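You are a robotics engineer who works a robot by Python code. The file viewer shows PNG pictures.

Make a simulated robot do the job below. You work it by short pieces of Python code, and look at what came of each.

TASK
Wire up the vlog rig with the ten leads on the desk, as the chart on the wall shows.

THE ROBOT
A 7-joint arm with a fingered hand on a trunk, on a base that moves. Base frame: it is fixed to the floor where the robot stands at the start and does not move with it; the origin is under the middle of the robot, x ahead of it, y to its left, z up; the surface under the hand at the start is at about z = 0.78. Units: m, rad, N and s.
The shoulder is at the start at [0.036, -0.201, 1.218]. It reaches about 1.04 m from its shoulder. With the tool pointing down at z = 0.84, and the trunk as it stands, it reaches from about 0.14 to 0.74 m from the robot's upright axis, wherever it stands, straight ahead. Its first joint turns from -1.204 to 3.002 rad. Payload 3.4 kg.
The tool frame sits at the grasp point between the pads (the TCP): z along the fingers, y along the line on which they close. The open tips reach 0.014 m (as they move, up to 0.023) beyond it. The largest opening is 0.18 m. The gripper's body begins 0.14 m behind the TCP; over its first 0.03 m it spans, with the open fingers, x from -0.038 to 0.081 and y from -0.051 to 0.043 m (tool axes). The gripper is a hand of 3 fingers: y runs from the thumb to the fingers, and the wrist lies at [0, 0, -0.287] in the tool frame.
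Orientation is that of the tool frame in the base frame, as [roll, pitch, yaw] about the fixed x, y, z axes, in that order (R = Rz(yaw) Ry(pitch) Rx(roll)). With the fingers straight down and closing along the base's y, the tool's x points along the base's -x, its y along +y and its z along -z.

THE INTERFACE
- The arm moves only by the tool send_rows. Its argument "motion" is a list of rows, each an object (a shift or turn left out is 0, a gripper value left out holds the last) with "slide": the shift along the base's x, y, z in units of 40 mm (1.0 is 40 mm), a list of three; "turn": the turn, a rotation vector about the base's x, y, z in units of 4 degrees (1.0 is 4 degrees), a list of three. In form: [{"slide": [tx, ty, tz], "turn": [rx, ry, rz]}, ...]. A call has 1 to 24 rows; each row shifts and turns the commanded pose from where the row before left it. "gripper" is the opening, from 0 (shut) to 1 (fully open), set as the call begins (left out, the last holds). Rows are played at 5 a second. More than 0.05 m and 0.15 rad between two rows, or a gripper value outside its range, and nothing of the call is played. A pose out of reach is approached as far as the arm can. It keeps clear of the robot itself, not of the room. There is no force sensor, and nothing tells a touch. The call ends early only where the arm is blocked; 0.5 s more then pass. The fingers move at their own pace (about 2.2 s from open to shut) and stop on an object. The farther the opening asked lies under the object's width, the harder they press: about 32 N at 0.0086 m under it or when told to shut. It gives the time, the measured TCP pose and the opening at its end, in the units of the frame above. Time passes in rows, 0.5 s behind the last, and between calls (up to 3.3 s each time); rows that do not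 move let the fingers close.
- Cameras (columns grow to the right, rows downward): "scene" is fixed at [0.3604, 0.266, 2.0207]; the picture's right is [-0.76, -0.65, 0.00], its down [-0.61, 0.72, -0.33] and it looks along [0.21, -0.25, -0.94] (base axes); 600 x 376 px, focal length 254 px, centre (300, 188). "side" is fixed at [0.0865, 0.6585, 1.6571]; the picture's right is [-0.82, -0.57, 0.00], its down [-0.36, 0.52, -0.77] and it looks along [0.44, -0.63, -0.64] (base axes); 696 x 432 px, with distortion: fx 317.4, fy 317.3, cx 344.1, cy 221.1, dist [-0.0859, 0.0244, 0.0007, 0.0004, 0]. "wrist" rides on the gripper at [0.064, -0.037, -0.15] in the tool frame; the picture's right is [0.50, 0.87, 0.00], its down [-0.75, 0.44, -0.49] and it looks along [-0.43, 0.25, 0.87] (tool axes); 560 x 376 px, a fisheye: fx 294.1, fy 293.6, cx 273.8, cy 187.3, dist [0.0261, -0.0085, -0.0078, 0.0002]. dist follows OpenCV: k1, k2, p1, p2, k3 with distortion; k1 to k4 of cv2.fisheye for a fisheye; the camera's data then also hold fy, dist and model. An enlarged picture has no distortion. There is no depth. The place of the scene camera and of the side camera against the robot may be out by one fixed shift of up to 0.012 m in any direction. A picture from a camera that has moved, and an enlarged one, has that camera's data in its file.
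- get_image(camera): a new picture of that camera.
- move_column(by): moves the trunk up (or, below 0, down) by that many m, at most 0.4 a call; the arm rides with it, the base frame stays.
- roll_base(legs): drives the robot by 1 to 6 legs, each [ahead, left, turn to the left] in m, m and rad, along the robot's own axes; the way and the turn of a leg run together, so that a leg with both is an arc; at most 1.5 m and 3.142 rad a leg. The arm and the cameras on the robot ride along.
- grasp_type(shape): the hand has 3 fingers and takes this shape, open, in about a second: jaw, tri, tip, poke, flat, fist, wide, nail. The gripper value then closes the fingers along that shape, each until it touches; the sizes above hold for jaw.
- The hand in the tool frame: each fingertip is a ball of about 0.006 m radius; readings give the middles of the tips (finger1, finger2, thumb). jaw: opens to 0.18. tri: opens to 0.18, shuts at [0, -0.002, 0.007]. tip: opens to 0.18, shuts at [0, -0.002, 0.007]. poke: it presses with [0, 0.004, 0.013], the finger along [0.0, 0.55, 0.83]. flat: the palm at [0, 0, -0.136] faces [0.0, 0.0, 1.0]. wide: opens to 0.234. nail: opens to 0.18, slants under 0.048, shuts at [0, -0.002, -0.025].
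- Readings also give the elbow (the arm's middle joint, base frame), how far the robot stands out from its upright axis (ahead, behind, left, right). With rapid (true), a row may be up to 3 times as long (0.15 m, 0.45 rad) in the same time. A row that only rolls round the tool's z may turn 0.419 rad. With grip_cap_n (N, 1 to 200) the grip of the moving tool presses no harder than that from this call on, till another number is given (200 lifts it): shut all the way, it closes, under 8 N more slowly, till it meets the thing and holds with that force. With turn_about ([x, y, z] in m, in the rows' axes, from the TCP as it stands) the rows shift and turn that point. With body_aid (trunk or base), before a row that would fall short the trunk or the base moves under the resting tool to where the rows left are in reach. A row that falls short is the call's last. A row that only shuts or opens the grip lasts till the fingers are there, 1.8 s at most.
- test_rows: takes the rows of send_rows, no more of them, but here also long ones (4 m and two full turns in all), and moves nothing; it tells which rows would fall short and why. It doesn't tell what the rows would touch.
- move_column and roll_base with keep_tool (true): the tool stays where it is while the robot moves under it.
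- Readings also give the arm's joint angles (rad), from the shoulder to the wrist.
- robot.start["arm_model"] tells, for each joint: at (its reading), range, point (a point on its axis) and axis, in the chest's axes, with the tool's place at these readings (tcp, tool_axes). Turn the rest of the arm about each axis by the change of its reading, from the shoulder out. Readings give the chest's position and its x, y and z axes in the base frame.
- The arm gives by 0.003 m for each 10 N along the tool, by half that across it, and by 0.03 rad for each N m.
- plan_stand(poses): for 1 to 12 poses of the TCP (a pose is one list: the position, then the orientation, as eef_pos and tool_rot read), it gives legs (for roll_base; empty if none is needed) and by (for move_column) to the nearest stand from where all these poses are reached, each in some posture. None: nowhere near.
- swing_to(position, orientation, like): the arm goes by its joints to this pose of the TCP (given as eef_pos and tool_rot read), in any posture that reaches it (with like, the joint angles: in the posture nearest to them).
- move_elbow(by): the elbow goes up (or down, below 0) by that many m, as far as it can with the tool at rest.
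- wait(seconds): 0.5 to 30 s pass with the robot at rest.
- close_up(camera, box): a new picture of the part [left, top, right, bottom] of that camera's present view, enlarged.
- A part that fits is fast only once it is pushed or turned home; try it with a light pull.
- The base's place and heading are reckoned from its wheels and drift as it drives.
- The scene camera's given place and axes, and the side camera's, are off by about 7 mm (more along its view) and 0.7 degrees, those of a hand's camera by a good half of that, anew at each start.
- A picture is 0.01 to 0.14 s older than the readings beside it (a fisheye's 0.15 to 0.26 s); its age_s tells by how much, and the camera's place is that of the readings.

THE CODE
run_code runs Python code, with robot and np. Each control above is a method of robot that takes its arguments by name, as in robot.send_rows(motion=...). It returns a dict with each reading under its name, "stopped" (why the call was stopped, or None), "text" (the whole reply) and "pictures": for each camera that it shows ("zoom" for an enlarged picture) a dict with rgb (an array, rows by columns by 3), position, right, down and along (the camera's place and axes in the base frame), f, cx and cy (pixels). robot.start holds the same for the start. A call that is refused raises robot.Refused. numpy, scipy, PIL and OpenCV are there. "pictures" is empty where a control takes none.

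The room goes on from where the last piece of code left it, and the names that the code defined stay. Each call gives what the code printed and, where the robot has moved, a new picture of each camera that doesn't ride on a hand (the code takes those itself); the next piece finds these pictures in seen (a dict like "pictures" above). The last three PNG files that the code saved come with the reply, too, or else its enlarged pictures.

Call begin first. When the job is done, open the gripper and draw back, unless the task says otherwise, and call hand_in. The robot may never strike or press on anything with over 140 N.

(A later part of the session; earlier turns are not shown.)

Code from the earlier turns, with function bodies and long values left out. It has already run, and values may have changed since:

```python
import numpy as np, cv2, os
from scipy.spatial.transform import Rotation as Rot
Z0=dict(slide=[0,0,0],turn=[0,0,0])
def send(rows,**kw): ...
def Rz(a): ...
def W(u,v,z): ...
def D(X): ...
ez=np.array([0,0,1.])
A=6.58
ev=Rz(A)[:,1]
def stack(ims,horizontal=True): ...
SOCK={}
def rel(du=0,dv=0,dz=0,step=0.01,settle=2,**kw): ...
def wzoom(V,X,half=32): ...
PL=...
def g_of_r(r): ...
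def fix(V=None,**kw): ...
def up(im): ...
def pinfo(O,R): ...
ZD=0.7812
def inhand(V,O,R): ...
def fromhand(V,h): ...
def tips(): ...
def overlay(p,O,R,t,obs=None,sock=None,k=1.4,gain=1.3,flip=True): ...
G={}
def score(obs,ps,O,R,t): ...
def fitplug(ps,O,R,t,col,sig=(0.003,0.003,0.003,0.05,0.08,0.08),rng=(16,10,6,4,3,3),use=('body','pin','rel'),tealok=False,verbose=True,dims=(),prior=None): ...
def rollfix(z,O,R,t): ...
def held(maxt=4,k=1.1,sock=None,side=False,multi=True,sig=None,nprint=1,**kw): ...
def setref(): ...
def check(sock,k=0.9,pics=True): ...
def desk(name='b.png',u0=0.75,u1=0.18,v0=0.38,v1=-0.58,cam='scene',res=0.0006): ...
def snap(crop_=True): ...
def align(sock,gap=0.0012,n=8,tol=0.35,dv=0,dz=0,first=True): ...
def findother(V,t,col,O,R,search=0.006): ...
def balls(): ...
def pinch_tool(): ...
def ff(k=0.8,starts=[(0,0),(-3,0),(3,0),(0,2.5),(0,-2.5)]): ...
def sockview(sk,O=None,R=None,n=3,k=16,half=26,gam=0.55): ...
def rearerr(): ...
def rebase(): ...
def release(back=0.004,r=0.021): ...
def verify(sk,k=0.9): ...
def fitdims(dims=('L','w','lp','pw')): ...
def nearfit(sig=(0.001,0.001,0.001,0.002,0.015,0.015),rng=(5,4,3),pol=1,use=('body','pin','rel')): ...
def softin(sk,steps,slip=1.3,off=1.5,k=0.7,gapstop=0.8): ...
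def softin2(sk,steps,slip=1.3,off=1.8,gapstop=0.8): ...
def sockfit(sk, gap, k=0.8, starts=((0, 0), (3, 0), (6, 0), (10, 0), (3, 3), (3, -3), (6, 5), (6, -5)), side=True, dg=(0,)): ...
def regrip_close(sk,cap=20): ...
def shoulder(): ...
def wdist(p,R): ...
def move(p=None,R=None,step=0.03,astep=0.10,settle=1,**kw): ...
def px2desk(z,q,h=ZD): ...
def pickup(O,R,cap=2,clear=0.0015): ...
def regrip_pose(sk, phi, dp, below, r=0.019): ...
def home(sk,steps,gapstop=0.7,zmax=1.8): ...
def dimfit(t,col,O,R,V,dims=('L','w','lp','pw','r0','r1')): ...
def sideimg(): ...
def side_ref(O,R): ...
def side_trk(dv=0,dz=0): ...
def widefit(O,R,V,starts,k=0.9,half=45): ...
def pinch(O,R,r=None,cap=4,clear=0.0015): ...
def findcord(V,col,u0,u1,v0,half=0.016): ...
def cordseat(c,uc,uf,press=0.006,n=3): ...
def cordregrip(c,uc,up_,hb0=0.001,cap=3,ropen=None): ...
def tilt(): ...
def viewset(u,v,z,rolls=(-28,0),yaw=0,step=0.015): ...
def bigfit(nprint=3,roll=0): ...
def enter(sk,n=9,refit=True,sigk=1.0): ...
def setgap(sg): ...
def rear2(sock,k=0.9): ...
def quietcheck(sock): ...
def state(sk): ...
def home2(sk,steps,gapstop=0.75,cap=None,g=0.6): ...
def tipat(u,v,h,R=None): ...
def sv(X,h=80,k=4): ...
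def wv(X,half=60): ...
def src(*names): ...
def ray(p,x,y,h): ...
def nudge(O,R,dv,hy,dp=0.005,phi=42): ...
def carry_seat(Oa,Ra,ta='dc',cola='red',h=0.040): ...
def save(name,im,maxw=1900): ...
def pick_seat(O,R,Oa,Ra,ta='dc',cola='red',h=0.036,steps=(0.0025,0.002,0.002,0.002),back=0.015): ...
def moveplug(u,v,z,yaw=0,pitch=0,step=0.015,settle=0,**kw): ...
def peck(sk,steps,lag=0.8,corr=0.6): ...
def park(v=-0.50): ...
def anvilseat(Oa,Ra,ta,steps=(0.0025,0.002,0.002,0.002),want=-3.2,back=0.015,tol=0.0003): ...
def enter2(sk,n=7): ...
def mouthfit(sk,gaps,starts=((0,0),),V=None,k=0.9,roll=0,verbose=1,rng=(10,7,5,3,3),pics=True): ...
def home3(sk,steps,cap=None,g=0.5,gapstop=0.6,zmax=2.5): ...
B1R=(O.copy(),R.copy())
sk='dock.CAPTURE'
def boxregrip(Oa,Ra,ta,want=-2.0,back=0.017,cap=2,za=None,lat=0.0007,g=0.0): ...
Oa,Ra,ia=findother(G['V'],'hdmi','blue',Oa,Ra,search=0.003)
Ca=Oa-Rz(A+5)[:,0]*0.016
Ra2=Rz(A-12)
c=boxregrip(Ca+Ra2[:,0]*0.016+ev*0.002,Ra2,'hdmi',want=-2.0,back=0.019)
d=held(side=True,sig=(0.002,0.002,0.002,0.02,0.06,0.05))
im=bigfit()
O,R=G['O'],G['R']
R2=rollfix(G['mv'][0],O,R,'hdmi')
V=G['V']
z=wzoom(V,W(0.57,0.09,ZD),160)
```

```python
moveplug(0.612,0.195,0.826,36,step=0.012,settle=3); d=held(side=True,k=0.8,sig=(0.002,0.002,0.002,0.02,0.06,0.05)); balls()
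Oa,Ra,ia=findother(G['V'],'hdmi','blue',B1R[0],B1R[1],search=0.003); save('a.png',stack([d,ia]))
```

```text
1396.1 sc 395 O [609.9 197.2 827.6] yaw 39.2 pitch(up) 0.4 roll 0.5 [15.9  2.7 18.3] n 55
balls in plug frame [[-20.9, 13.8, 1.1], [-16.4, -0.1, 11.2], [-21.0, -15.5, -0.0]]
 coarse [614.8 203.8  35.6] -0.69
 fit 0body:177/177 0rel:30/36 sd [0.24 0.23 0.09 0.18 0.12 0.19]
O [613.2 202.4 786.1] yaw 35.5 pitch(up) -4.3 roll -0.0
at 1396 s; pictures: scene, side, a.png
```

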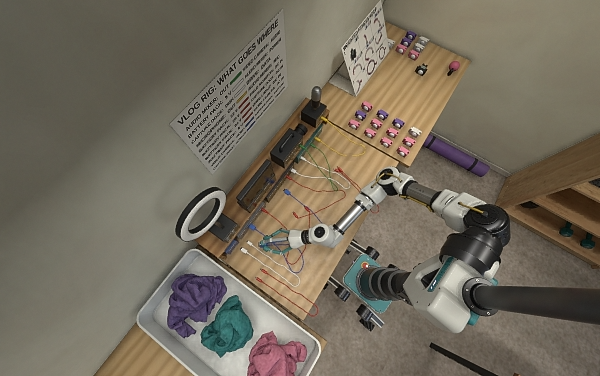

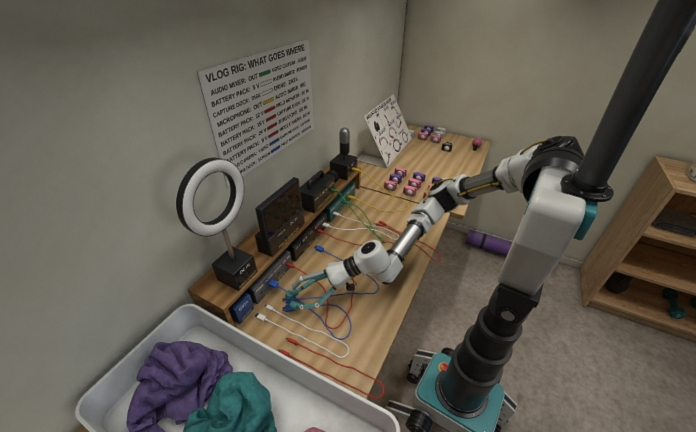

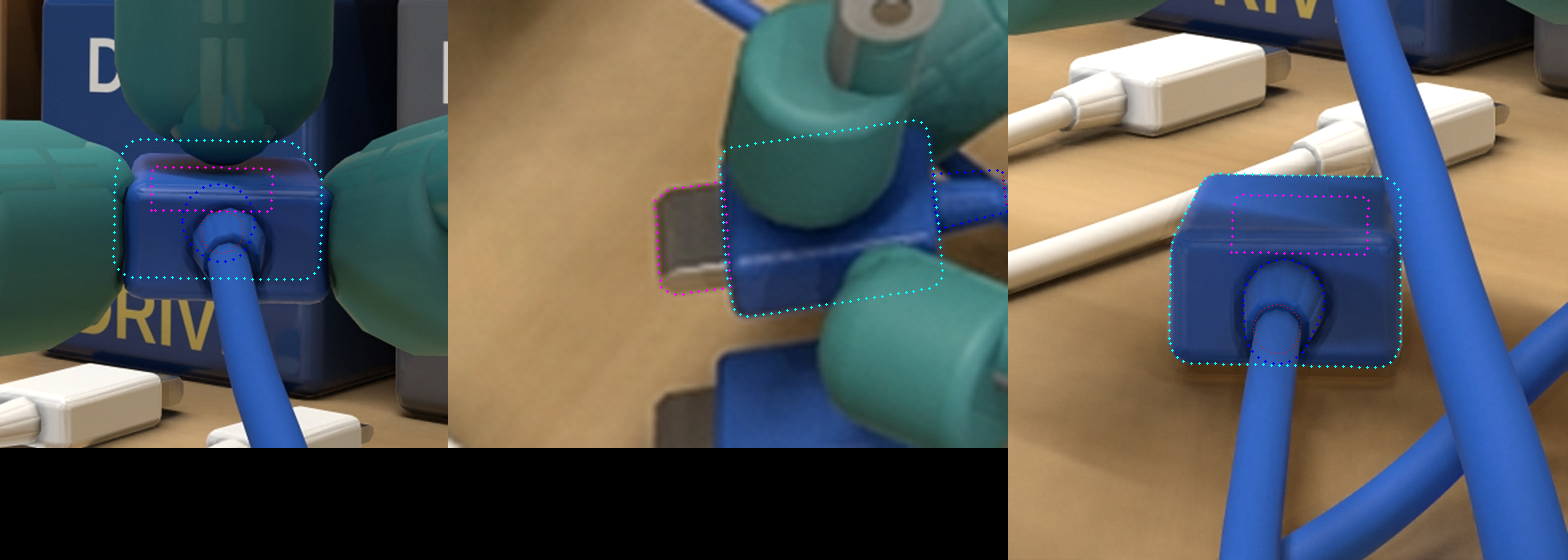

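```python
V=G['V']; O,R=G['O'],G['R']; G['H']=inhand(V,O-ez*0.0021-R[:,1]*0.0008,R)
Ca=Oa-Ra[:,0]*0.016; Ra2=Rz(A+40); Ca[2]=0.7866
c=boxregrip(Ca+Ra2[:,0]*0.016,Ra2,'hdmi',want=-2.6,back=0.019,za=0.7930,g=g_of_r(0.0150)); save('b.png',c)
for cap in (3,5): send([Z0]*3,grip_cap_n=cap); e=snap()
rel(dz=0.005,step=0.002,settle=0); rel(dz=0.025,step=0.006,settle=1)
moveplug(0.62,0.12,0.845,22,step=0.012,settle=3); d=held(side=True,sig=(0.002,0.002,0.002,0.03,0.06,0.05)); balls(); save('a.png',stack([e,d]))
```

```text
1399.4 sides [15.9 18.3] top 2.7 z [7.2 6.6 8.4] 0.016
 fit 0body:11/13 0rel:2/3 sd [0.85 0.82 0.19 0.93 0.63 0.7 ]
O [613.6 206.  798.6] yaw 40.6 pitch(up) 0.1 roll 0.2
1400.8 sides [20.8 21.4] top 20.2 z [6.7 6.8 8.1] 0.0276
 servo [-0.27  0.26  0.15] [ 0.14 -0.14 -0.22] 47
1402.3 sides [20.8 21.4] top 20.2 z [6.7 6.8 8.1] 0.0276
 fit 0body:70/72 0rel:41/50 sd [0.28 0.26 0.07 0.34 0.14 0.16]
O [611.1 207.  799.6] yaw 42.6 pitch(up) -0.7 roll 0.1
balls in plug frame [[-18.8, 15.7, -2.4], [-8.3, -0.8, 15.4], [-18.9, -13.8, -3.4]]
1404.1 sides [17.9 15.8] top 12.9 z [6.5 5.7 7.9] 0.0212
1404.8 sides [17.2 15.8] top 11.1 z [6.6 5.7 7.9] 0.0203
1405.6 sides [17.2 15.8] top 8.3 z [6.6 4.3 7.9] 0.0195
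1410.4 sc 306 O [619.6 119.6 847.2] yaw 21.1 pitch(up) 1.2 roll -0.8 [16.4  8.4 15.8] n 67
balls in plug frame [[-18.5, 15.0, -1.6], [-11.2, -0.2, 11.9], [-18.6, -13.3, -3.6]]
at 1410 s; pictures: scene, side, b.png, a.png
```

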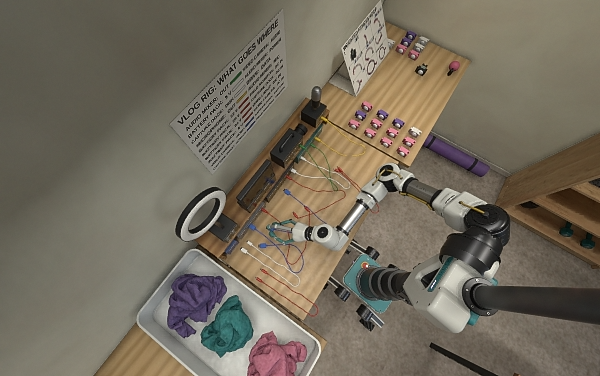

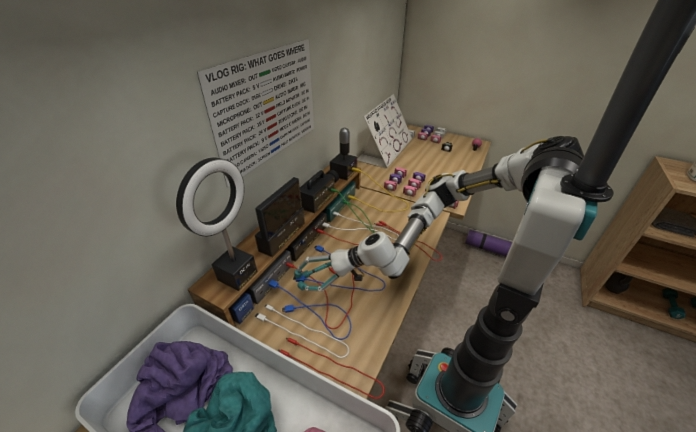

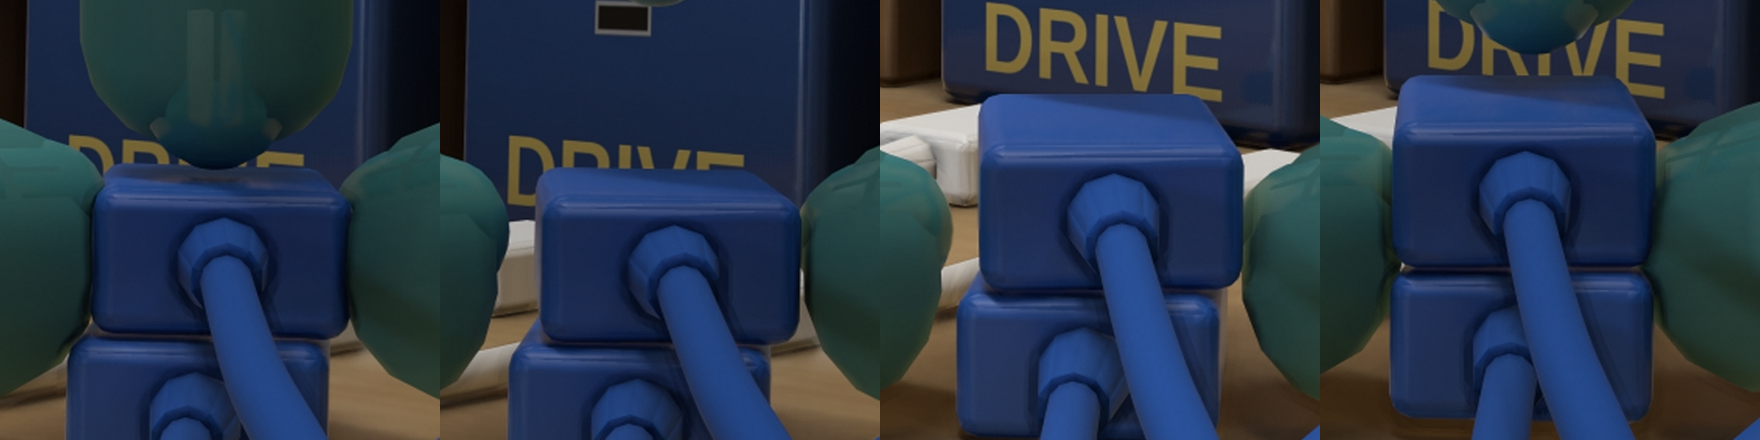

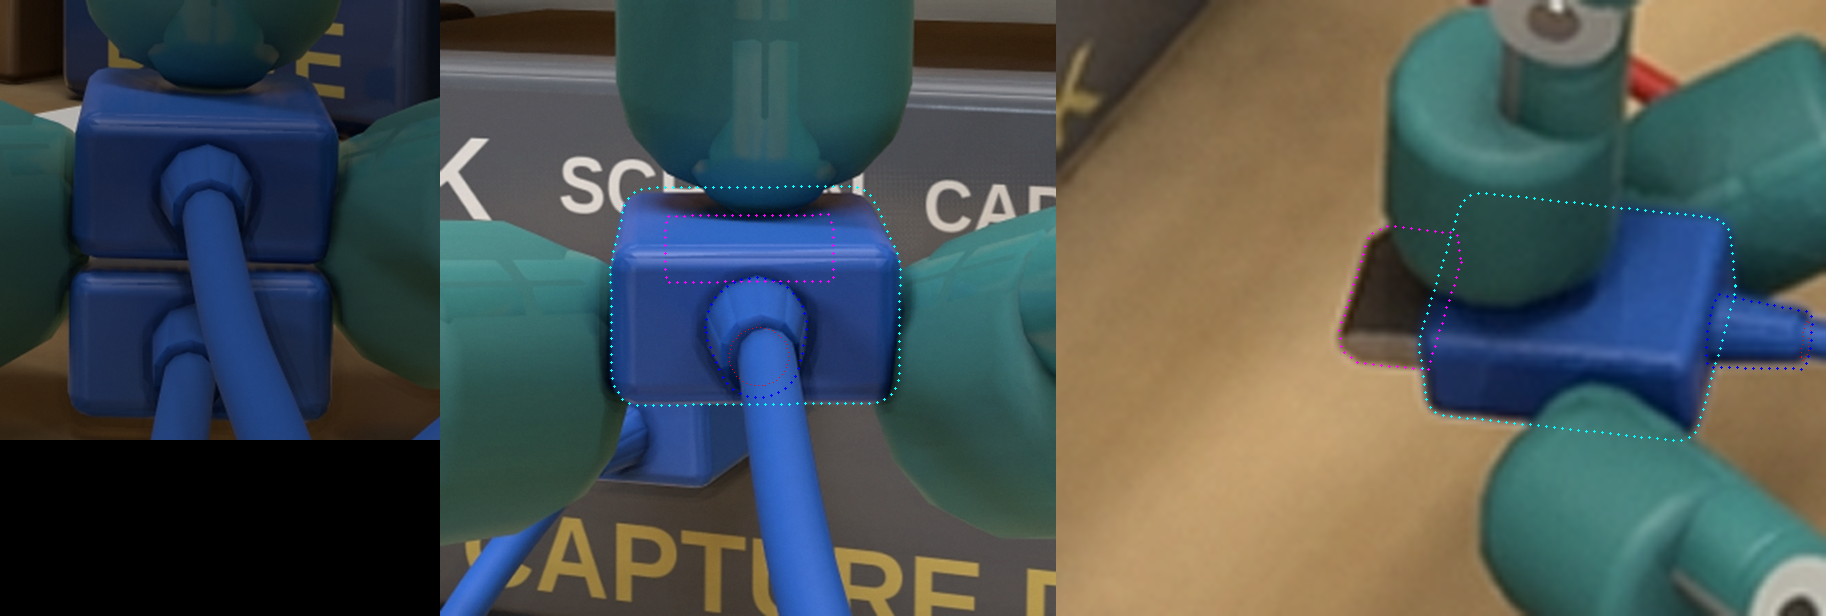

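```python
viewset(0.62,0.12,0.845,yaw=22,rolls=(-30,0),step=0.012); im=bigfit(); save('c.png',im)
O,R=G['O'],G['R']; R2=rollfix(G['mv'][0],O,R,'hdmi'); print(pinfo(O,R2))
moveplug(0.65,0.1075,0.832,0,step=0.012,settle=2); check(sk,pics=False)
align(sk,gap=0.002,n=3,tol=0.4); a=check(sk); O1,R1=nearfit(); save('a.png',a); save('b.png',sockview(sk,O1,R1,half=28,k=11))
```

```text
n [62, 72]
 fit 0body:56/61 0rel:43/47 1body:29/29 1pin:36/36 2body:32/32 2pin:36/36 sd [0.06 0.05 0.05 0.35 0.14 0.14]
sc 593 O [619.8 120.3 842.5] yaw 22.1 pitch(up) -1.2 roll 0.2
sc 589 O [619.8 120.3 842.4] yaw 21.9 pitch(up) -1.7 roll 0.3
sc 586 O [619.8 120.3 842.5] yaw 22.1 pitch(up) -1.2 roll 0.3
balls in plug frame [[-18.7, 14.8, -1.4], [-11.6, -0.3, 12.3], [-18.9, -13.4, -3.2]]
tilt 55.4
O [619.8 120.3 842.5] yaw 22.1 pitch(up) -1.2 roll -0.3
1417.4 tip [-45.01   0.2   15.82] gap 53.9 ypr 0.1 0.2 0.1 rear shift left -0.09 up -0.15 (0.92) [16.4  8.4 15.8] n 76
1420.1 tip [-11.78  -0.38   0.07] gap 20.7 ypr 0.0 0.3 0.1 rear shift left -0.37 up -0.80 (0.93) [17.4  8.4 15.8] n 60
1421.6 tip [-5.3   0.32 -0.46] gap 14.2 ypr -0.0 -0.2 -0.2 rear shift left -0.26 up -0.09 (0.92) [17.4  8.4 15.8] n 57
1422.5 tip [-2.76 -0.28 -0.14] gap 11.7 ypr -0.0 -0.2 -0.2 rear shift left -0.32 up -0.18 (0.92) [17.4  8.4 15.8] n 56
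1422.5 tip [-2.76 -0.28 -0.14] gap 11.7 ypr -0.0 -0.2 -0.2 rear shift left -0.32 up -0.18 (0.92) [17.4  8.4 15.8] n 56
 fit 0body:62/78 0rel:18/30 1body:31/31 1pin:10/11 sd [0.14 0.05 0.08 0.11 0.2  0.16]
O [693.  106.9 816.6] yaw -0.0 pitch(up) 1.2 roll -0.1 tip [-2.23 -0.57  0.66]
at 1423 s; pictures: scene, side, c.png, a.png, b.png
```

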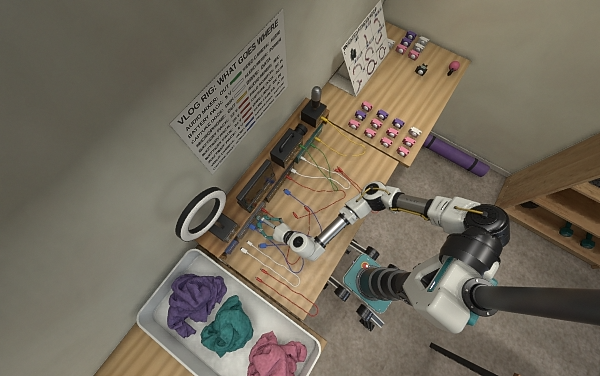

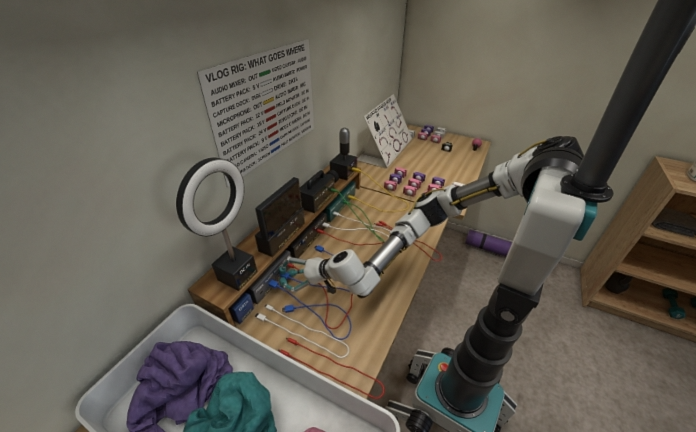

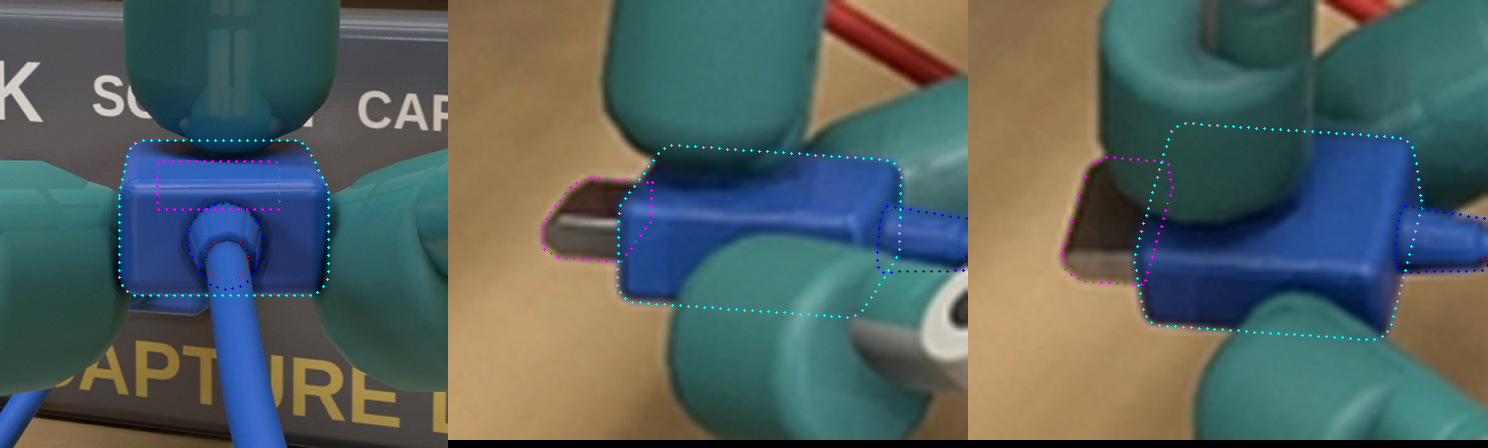

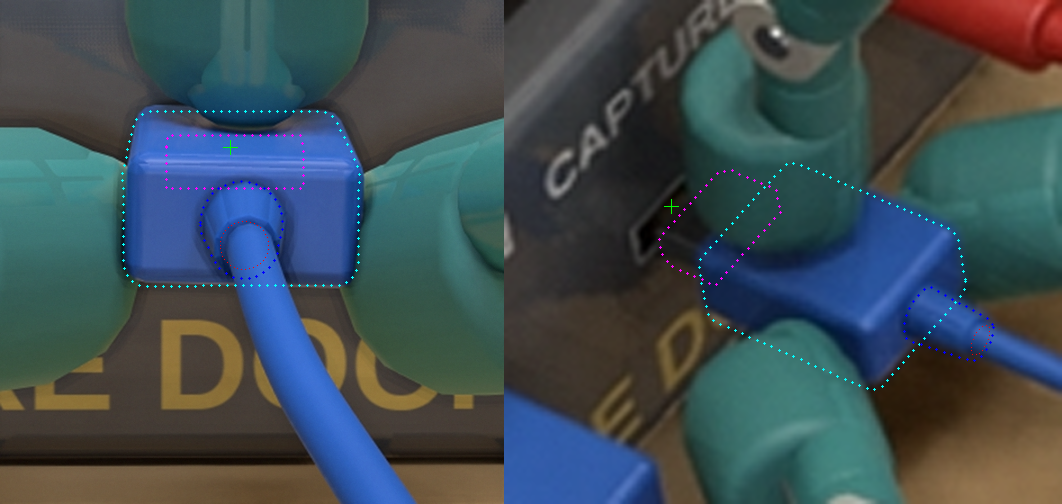

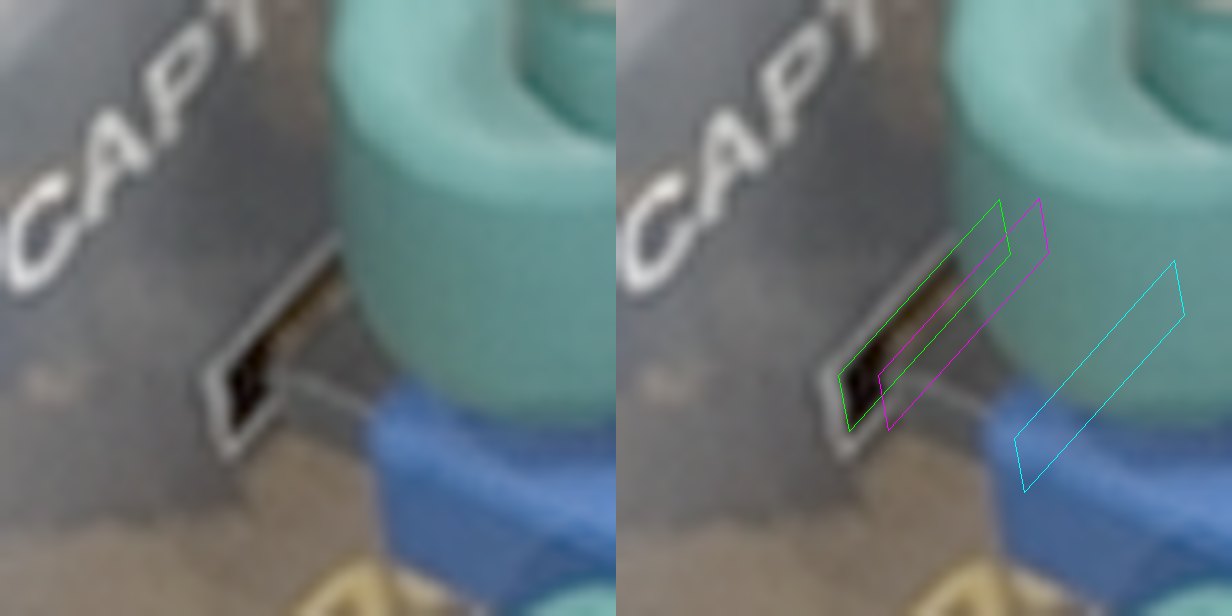

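```python
def nearfit2(starts=((0,0,0),(1.5,0,0),(-1.5,0,0),(0,1.5,0),(0,-1.5,0),(1.5,0,2),(0,0,-2),(3,0,2)),nprint=3,use=('body','pin','rel')):
    t=G['t']; m=PL[t]; O,R=fromhand(G['V'],G['H']); ps=[G['z'],G['zs']]; res=[]; P_=O-R[:,0]*m['dp']
    for dp_,dy,dr in starts:
        R_=R@Rot.from_euler('yzx',[-dp_,dy,dr],degrees=True).as_matrix()
        try:
            O1,R1,obs=fitplug(ps,P_+R_[:,0]*m['dp'],R_,t,G['col'],sig=(0.0015,0.0015,0.0015,0.04,0.04,0.04),rng=(6,5,4,3),verbose=False,use=use); res.append((score(obs,ps,O1,R1,t),O1,R1))
        except Exception: pass
    res.sort(key=lambda a:-a[0])
    for s,o,r in res[:nprint]: print('sc %d'%s,pinfo(o,r),'tip',((D(o+r[:,0]*m['lp'])-SOCK[sk])*1000).round(2))
    _,O1,R1=res[0]
    G['im']=stack([overlay(G['z'],O1,R1,t,k=1.1,sock=sk,gain=1.0 if G['col']=='white' else 1.4),sockview(sk,O1,R1,half=28,k=11)[:,616:]])
    return O1,R1
O1,R1=nearfit2(); save('a.png',G['im'])
```

```text
sc 227 O [692.9 106.9 816.6] yaw -0.0 pitch(up) 1.1 roll 0.6 tip [-2.32 -0.57  0.66]
sc 226 O [692.9 106.9 816.6] yaw -0.0 pitch(up) 1.1 roll 0.6 tip [-2.31 -0.56  0.66]
sc 224 O [692.9 106.9 816.7] yaw -0.0 pitch(up) 1.1 roll 0.6 tip [-2.3  -0.57  0.67]
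at 1423 s; pictures: a.png
```

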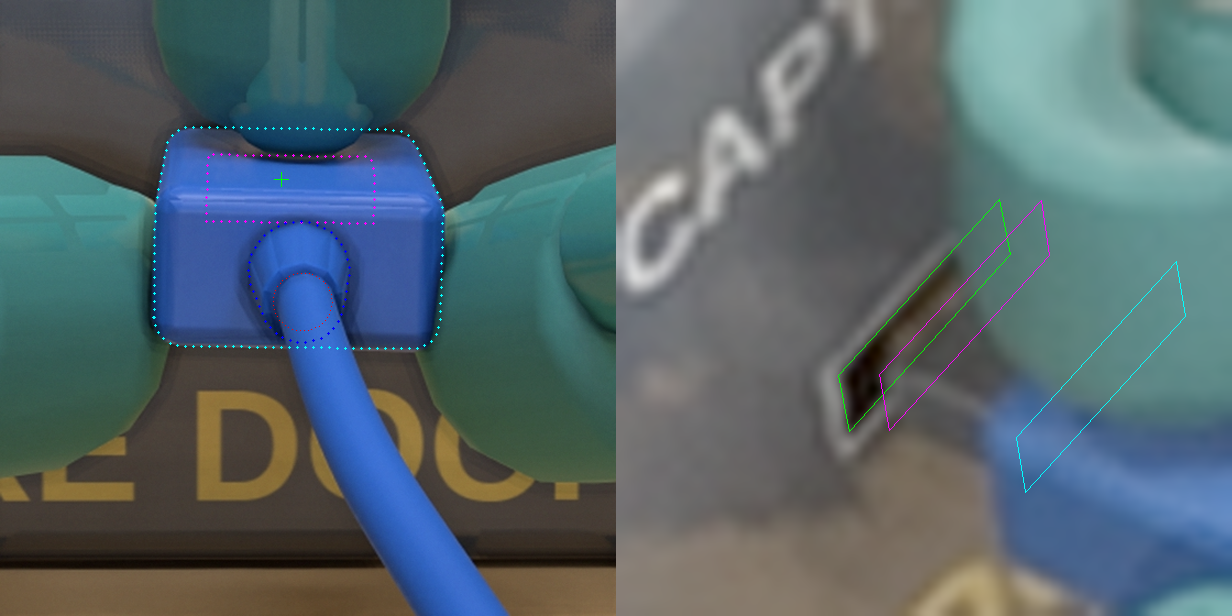

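```python
R2=rollfix(G['z'],O1,R1,'hdmi'); print(pinfo(O1,R2))
G['H']=inhand(G['V'],O1+ez*0.0001,R2); setref()
align(sk,gap=0.002,n=3,tol=0.4); check(sk); O1,R1=nearfit2(starts=((0,0,0),(1,0,0),(-1,0,0)),nprint=1); R2=rollfix(G['z'],O1,R1,'hdmi'); print(pinfo(O1,R2)); save('b.png',G['im'])
G['H']=inhand(G['V'],O1,R2); setref(); check(sk,pics=False)
im=enter2(sk); save('a.png',im)
```

```text
O [692.9 106.9 816.6] yaw -0.0 pitch(up) 1.1 roll 1.0
1424.0 tip [-12.    -0.06   0.25] gap 20.9 ypr 0.0 0.2 -0.1 rear shift left -0.24 up -0.37 (0.99) [17.2  7.5 15.8] n 61
1425.5 tip [-4.74  0.4   0.08] gap 13.6 ypr 0.0 0.2 -0.1 rear shift left -0.25 up -0.37 (0.98) [17.2  7.5 15.8] n 59
1426.4 tip [-2.76  0.22 -0.13] gap 11.7 ypr 0.0 0.2 -0.1 rear shift left -0.25 up -0.40 (0.99) [17.2  7.5 15.8] n 57
1426.4 tip [-2.76  0.22 -0.13] gap 11.7 ypr 0.0 0.2 -0.1 rear shift left -0.25 up -0.40 (0.99) [17.2  7.5 15.8] n 57
sc 264 O [691.9 107.9 815.5] yaw 0.8 pitch(up) -0.2 roll -1.6 tip [-3.32  0.52 -0.72]
O [691.9 107.9 815.5] yaw 0.8 pitch(up) -0.2 roll -1.4
1426.4 tip [-3.32  0.52 -0.72] gap 12.2 ypr 0.8 -0.2 -1.4 rear shift left -0.00 up 0.00 (0.99) [17.2  7.5 15.8] n 57
1427.2 tip [-1.52  0.77  0.35] gap 10.4 ypr 0.8 -0.2 -1.4 rear shift left -0.00 up -0.01 (0.99) [17.2  7.5 15.8] n 57
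1428.5 tip [-1.52 -0.34  0.23] gap 10.4 ypr 0.8 -0.2 -1.4 rear shift left 0.10 up 0.09 (0.99) [17.2  6.9 15.8] n 55
1429.6 tip [-1.09 -0.54  0.14] gap 10.0 ypr 0.8 -0.2 -1.4 rear shift left 0.62 up -0.21 (0.98) [18.8 11.6 16.6] n 55
1430.9 tip [-1.12 -0.5   0.14] gap 10.0 ypr 0.8 -0.2 -1.4 rear shift left 1.21 up 0.50 (0.98) [17.2  7.8 16.1] n 56
   SIDE gap 10.0 (moved 0.0, z -0.0) ncc 1.00
1432.4 tip [-0.01  1.05  0.12] gap 8.9 ypr 0.8 -0.2 -1.4 rear shift left 0.75 up -0.44 (0.98) [17.9 11.4 16.1] n 55
   SIDE gap 9.6 (moved 0.4, z -0.2) ncc 0.98
1434.0 tip [0.66 0.06 0.07] gap 8.2 ypr 0.8 -0.3 -1.4 rear shift left 0.46 up -0.31 (0.99) [17.9 11.4 15.6] n 55
   SIDE gap 9.4 (moved 0.6, z 0.1) ncc 0.97
  blocked
balls in plug frame [[-17.7, 16.6, -2.4], [-8.6, 0.5, 14.2], [-19.4, -13.2, -1.9]]
at 1434 s; pictures: scene, side, b.png, a.png
```

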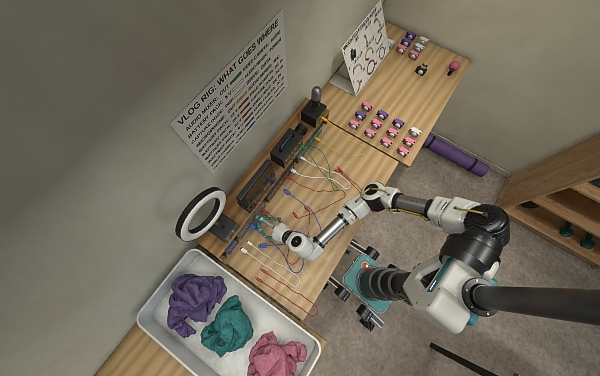

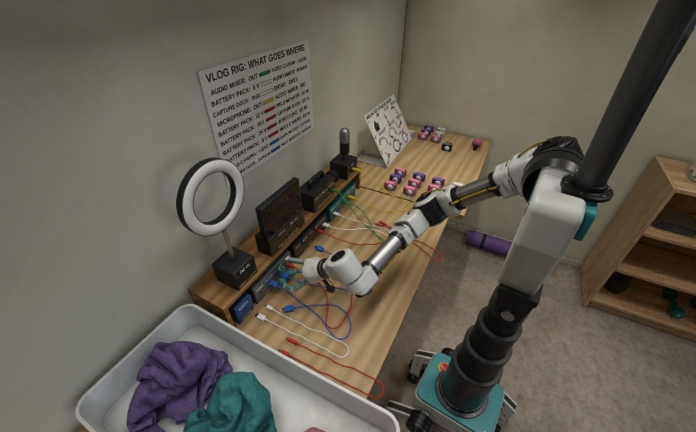

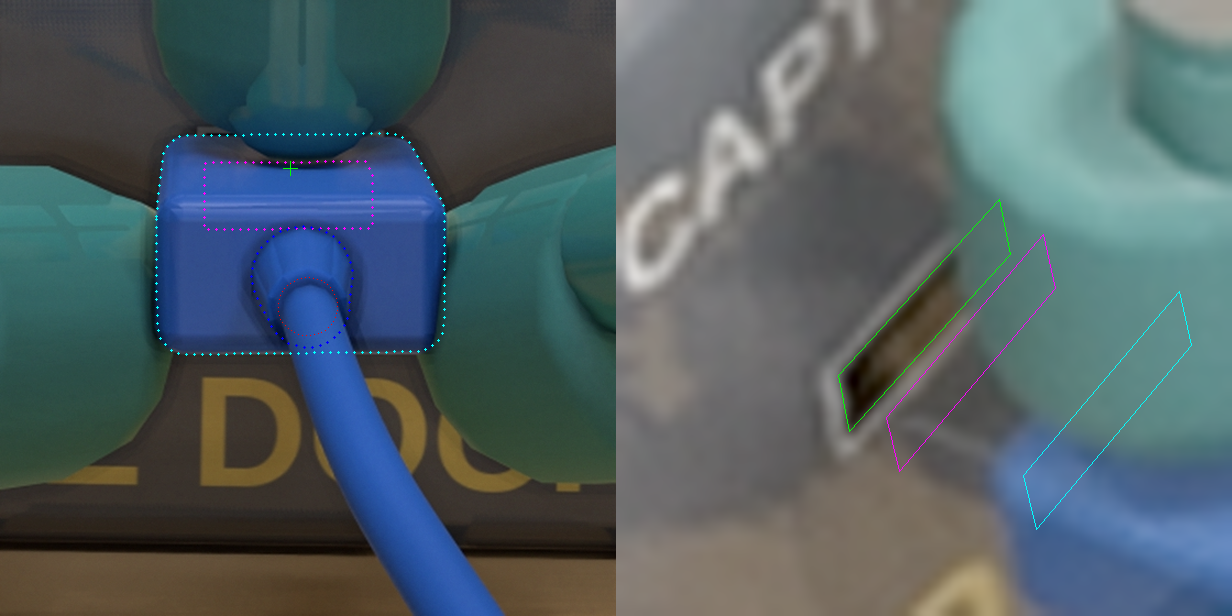

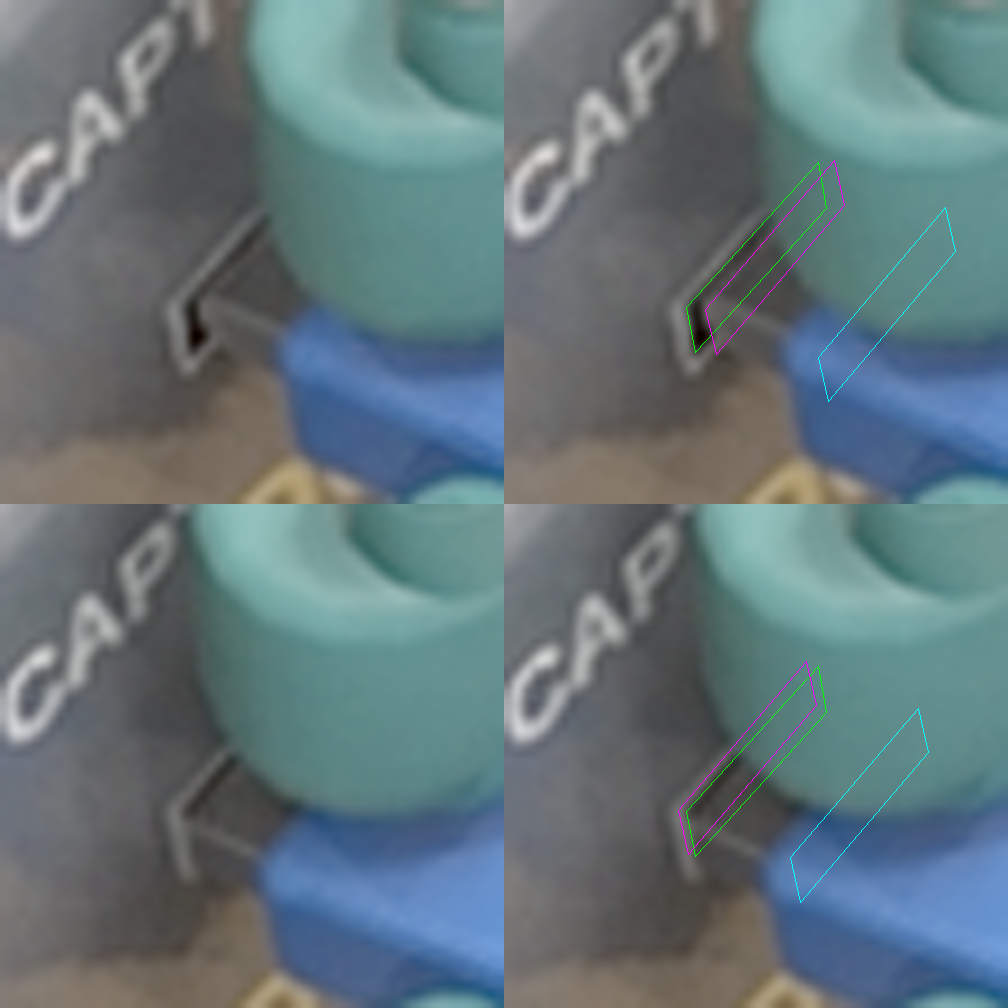

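```python
rel(du=-0.004,step=0.002); send([Z0]*2,gripper=0.0,grip_cap_n=4); send([Z0]*3,grip_cap_n=5); send([Z0]*3,grip_cap_n=7); send([Z0]*3,grip_cap_n=5)
check(sk); O1,R1=nearfit2(starts=((0,0,0),(-2,0,0),(-4,0,0),(-6,0,0),(-8,0,0),(-4,2,0),(-4,-2,0))); R2=rollfix(G['z'],O1,R1,'hdmi'); print(pinfo(O1,R2)); save('b.png',G['im'])
G['H']=inhand(G['V'],O1,R2); setref(); balls()
```

```text
1438.7 tip [-2.8  -0.26 -0.68] gap 11.7 ypr 0.8 -0.2 -1.4 rear shift left 0.59 up -0.09 (0.98) [16.8  7.8 15.6] n 58
sc 272 O [692.1 107.6 815.7] yaw 0.6 pitch(up) 0.4 roll -1.2 tip [-3.18  0.14 -0.34]
sc 269 O [692.1 107.6 815.8] yaw 0.5 pitch(up) 0.4 roll -1.4 tip [-3.17  0.14 -0.32]
sc 267 O [692.1 107.6 815.8] yaw 0.5 pitch(up) 0.4 roll -1.7 tip [-3.16  0.14 -0.32]
O [692.1 107.6 815.7] yaw 0.6 pitch(up) 0.4 roll -1.6
balls in plug frame [[-18.3, 14.8, -2.0], [-11.6, 0.0, 12.1], [-19.0, -13.7, -2.0]]
at 1439 s; pictures: scene, side, b.png
```

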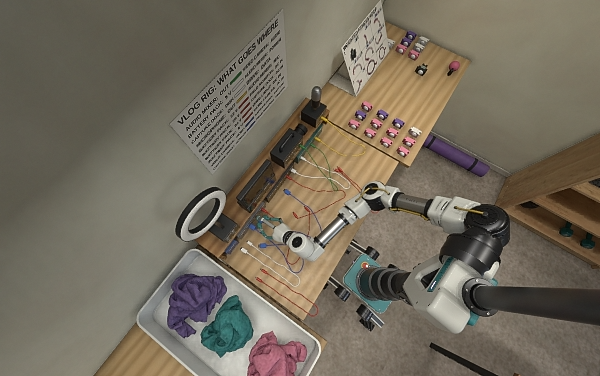

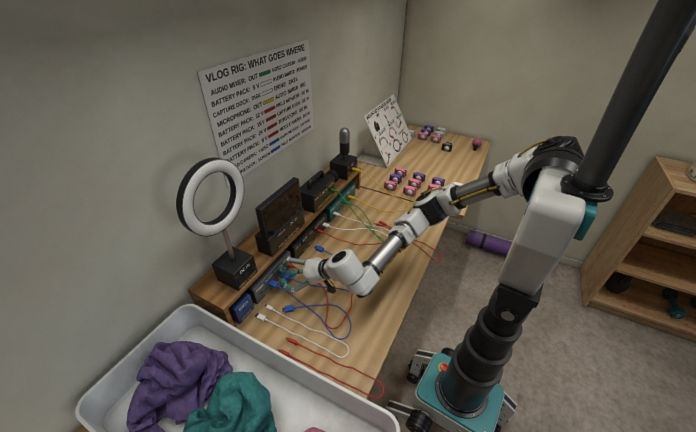

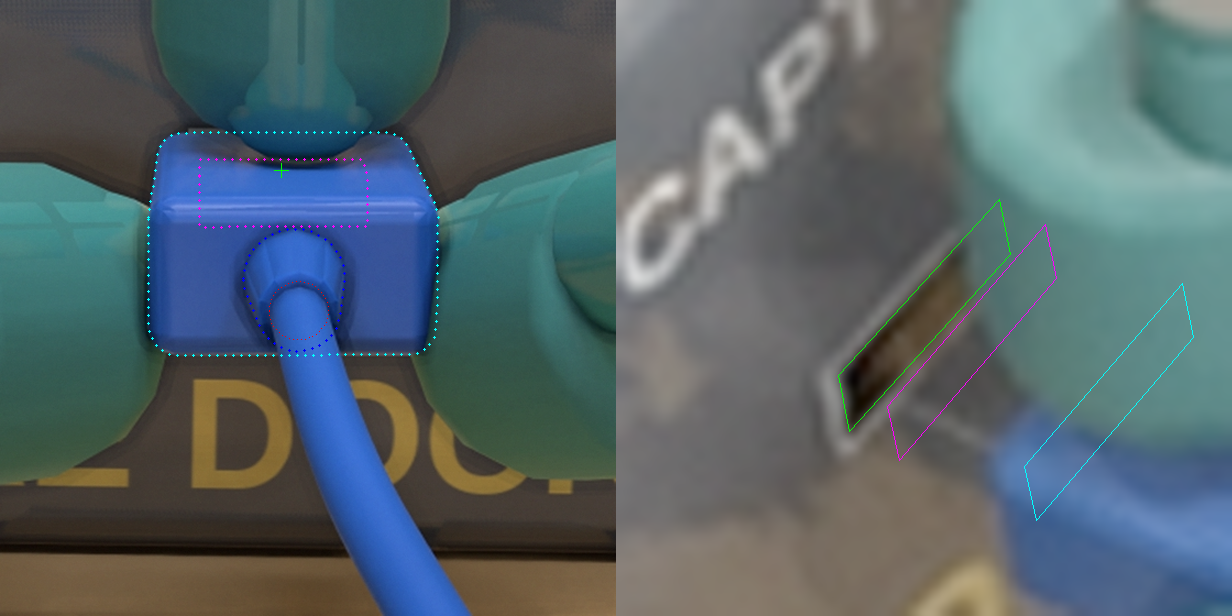

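```python
align(sk,gap=0.002,n=3,tol=0.4); check(sk); O1,R1=nearfit2(starts=((0,0,0),(1,0,0),(-1,0,0)),nprint=1); R2=rollfix(G['z'],O1,R1,'hdmi'); print(pinfo(O1,R2)); save('b.png',G['im'])
G['H']=inhand(G['V'],O1,R2); setref(); check(sk,pics=False)
im=enter2(sk); save('a.png',im)
```

```text
1440.5 tip [-12.19  -0.01  -0.24] gap 21.1 ypr -0.0 -0.5 -0.2 rear shift left 0.06 up 0.14 (0.98) [16.4  7.8 15.6] n 59
1442.4 tip [-4.93  0.47  0.19] gap 13.8 ypr -0.0 0.2 0.5 rear shift left -0.28 up -0.14 (0.98) [16.6  7.8 15.6] n 59
1443.3 tip [-3.   -0.43  0.67] gap 11.9 ypr -0.0 0.2 0.5 rear shift left -0.50 up 0.10 (0.97) [16.6  7.  15.6] n 58
1444.2 tip [-2.32 -0.63 -0.2 ] gap 11.2 ypr -0.0 0.2 0.5 rear shift left -0.29 up -0.27 (0.98) [16.6  7.  15.6] n 55
1445.0 tip [-1.84  0.56 -0.49] gap 10.7 ypr -0.0 0.2 0.5 rear shift left -0.50 up -0.04 (0.98) [16.6  6.7 15.6] n 54
1445.0 tip [-1.84  0.56 -0.49] gap 10.7 ypr -0.0 0.2 0.5 rear shift left -0.50 up -0.05 (0.98) [16.6  6.7 15.6] n 54
sc 213 O [693.8 107.6 815.3] yaw 0.0 pitch(up) -0.2 roll 1.3 tip [-1.47  0.13 -0.85]
O [693.8 107.6 815.3] yaw 0.0 pitch(up) -0.2 roll 1.5
1445.0 tip [-1.47  0.13 -0.85] gap 10.4 ypr 0.0 -0.2 1.5 rear shift left 0.00 up 0.00 (0.99) [16.6  6.7 15.6] n 54
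1445.9 tip [-1.2  -0.    0.18] gap 10.1 ypr 0.1 -0.2 1.5 rear shift left 0.04 up 0.09 (0.99) [16.6  6.5 15.6] n 56
   SIDE gap 10.1 (moved 0.0, z 0.0) ncc 1.00
1447.0 tip [-0.2   0.24 -0.03] gap 9.1 ypr 0.1 -0.3 1.5 rear shift left 0.09 up -0.17 (0.99) [16.6  8.2 15.6] n 56
   SIDE gap 9.1 (moved 1.0, z -0.4) ncc 0.99
1447.9 tip [ 0.14 -0.43 -0.21] gap 8.8 ypr 0.1 -0.2 1.5 rear shift left 0.02 up -0.26 (0.99) [16.6  7.3 15.6] n 54
   SIDE gap 8.9 (moved 1.2, z -0.4) ncc 0.99
1448.8 tip [ 0.92 -0.36 -0.09] gap 8.0 ypr 0.1 -0.3 1.5 rear shift left 0.18 up -0.34 (0.98) [16.6  7.3 15.6] n 55
   SIDE gap 8.1 (moved 2.0, z -0.8) ncc 0.99
1449.8 tip [ 1.66  0.22 -0.06] gap 7.2 ypr 0.0 -0.3 1.5 rear shift left 0.21 up -0.51 (0.98) [16.6  7.  15.6] n 54
   SIDE gap 7.3 (moved 2.8, z -1.2) ncc 0.99
1450.7 tip [2.28 0.92 0.17] gap 6.6 ypr 0.0 -0.3 1.5 rear shift left -0.11 up -0.29 (0.99) [16.6  7.  16.9] n 56
   SIDE gap 7.2 (moved 2.9, z -0.1) ncc 0.99
  blocked
balls in plug frame [[-18.3, 15.3, -1.6], [-12.8, 0.6, 11.8], [-19.9, -14.3, -2.2]]
at 1451 s; pictures: scene, side, b.png, a.png
```

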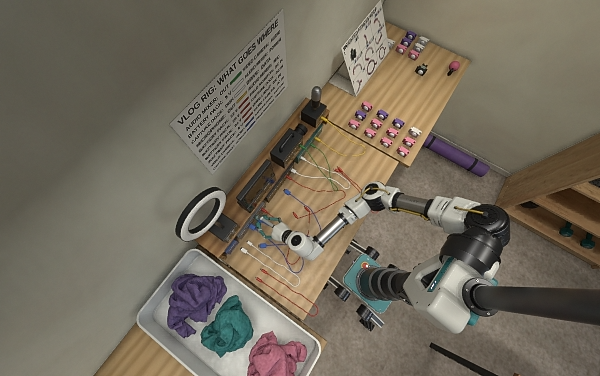

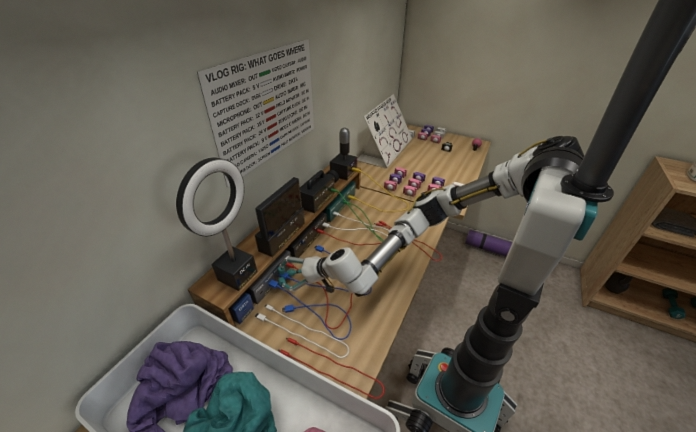

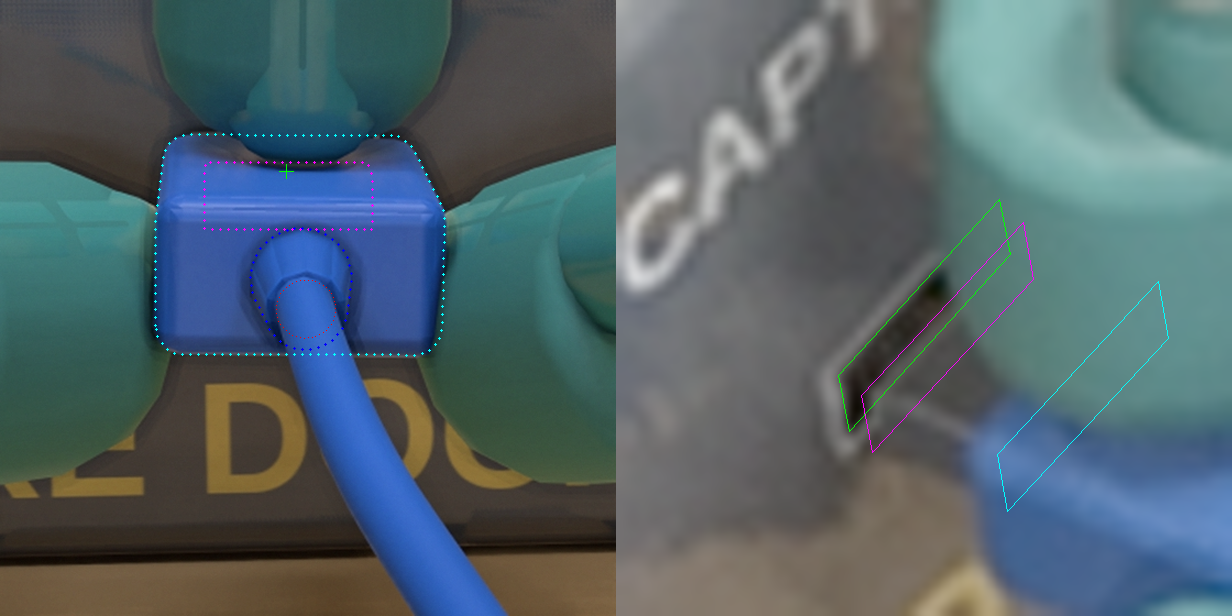

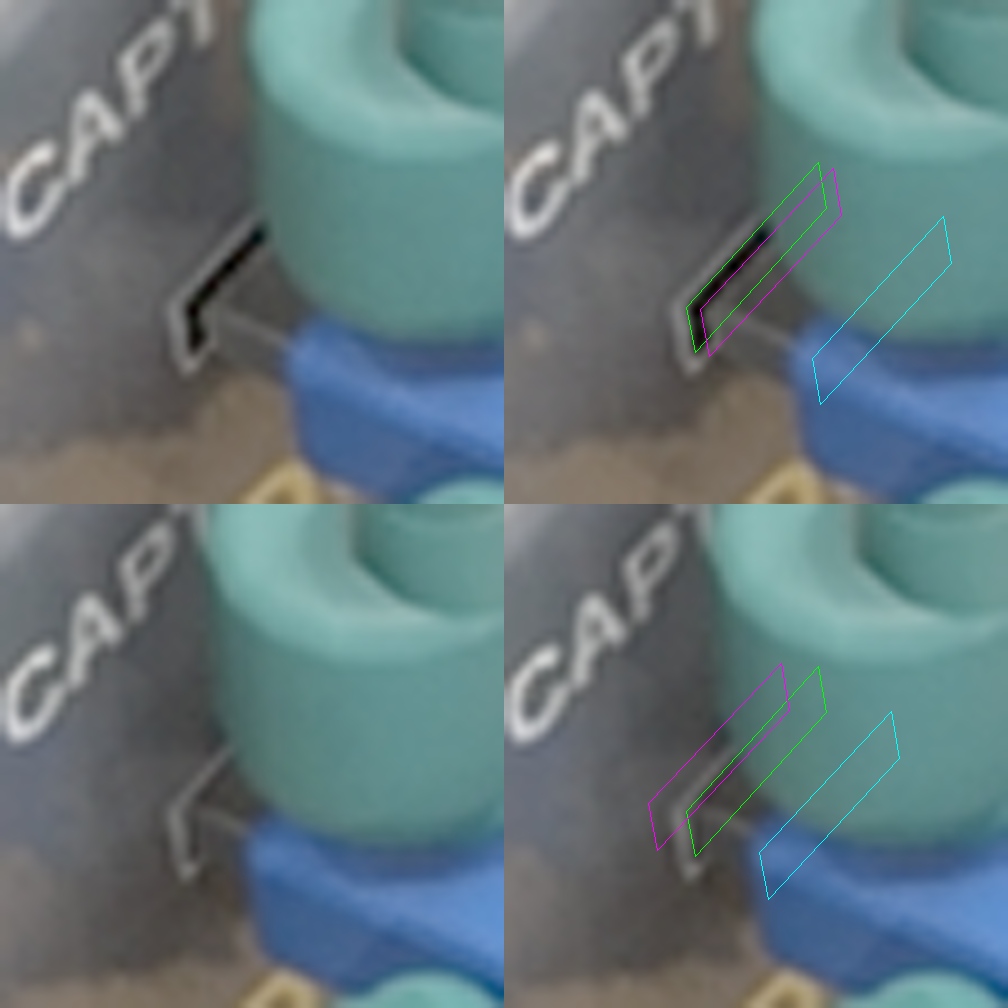

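```python
def home3(sk,steps,caps=(),g=0.5,gapstop=0.6,zmax=2.5,xmax=-7):
    im=None
    if caps:
        for c in caps: send([Z0]*3,gripper=0.0,grip_cap_n=c)
        gp=G['gap']; im=mouthfit(sk,(gp-1,gp,gp+1))
    for du in steps:
        e=np.clip(G['re']/1000,-0.001,0.001); rel(du=du,dv=-g*e[1],dz=-g*e[2],step=0.001,settle=2); gp=G['gap']
        im=mouthfit(sk,[max(0,x) for x in (gp-4,gp-2.5,gp-1.2,gp)]); b=G['b']
        if G['gap']<gapstop or np.abs(G['re'][1:]).max()>2.2 or b[[0,2],2].mean()>zmax or b[1,0]>xmax: break
    return im
im=mouthfit(sk,(6,7,8),verbose=2)
im=home3(sk,[0.002]*7,caps=(7,10,14)); save('a.png',im)
```

```text
1450.7 MOUTH sc 185 gap 7.4 ] yaw -1.7 pitch(up) -0.6 roll 1.3 rear [0.86 0.28] pads x -18.3 z -1.4 -2.1 top x -12.1
1450.7 MOUTH sc 170 gap 7.5 ] yaw -1.7 pitch(up) -0.6 roll 1.3 rear [0.87 0.3 ] pads x -18.3 z -1.4 -2.1 top x -12.1
1452.8 MOUTH sc 140 gap 7.4  yaw -3.2 pitch(up) -1.9 roll -0.0 rear [1.55 0.9 ] pads x -17.5 z -0.7 -2.0 top x -14.0
1453.9 MOUTH sc 136 gap 7.1  yaw -2.0 pitch(up) -0.5 roll -0.1 rear [0.97 0.24] pads x -17.4 z -0.4 -1.9 top x -14.2
1455.0 MOUTH sc 147 gap 5.7  yaw -1.7 pitch(up) -0.6 roll -0.0 rear [0.86 0.29] pads x -17.2 z -0.8 -1.8 top x -13.9
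1456.4 MOUTH sc 147 gap 4.9  yaw -0.2 pitch(up) -0.7 roll -0.1 rear [0.12 0.36] pads x -16.8 z -0.6 -1.7 top x -13.5
1458.1 MOUTH sc 123 gap 1.8 2] yaw -0.7 pitch(up) 0.6 roll 0.2 rear [ 0.33 -0.27] pads x -18.9 z -0.3 -1.2 top x -15.3
1459.8 MOUTH sc 87 gap 1.0 ] yaw -0.1 pitch(up) -0.9 roll 0.6 rear [0.04 0.46] pads x -17.0 z -1.0 -1.7 top x -13.8
1461.5 MOUTH sc 87 gap 0.1 2] yaw 0.3 pitch(up) -0.8 roll 0.7 rear [-0.16  0.41] pads x -16.7 z -1.0 -1.6 top x -13.0
at 1461 s; pictures: scene, side, a.png
```

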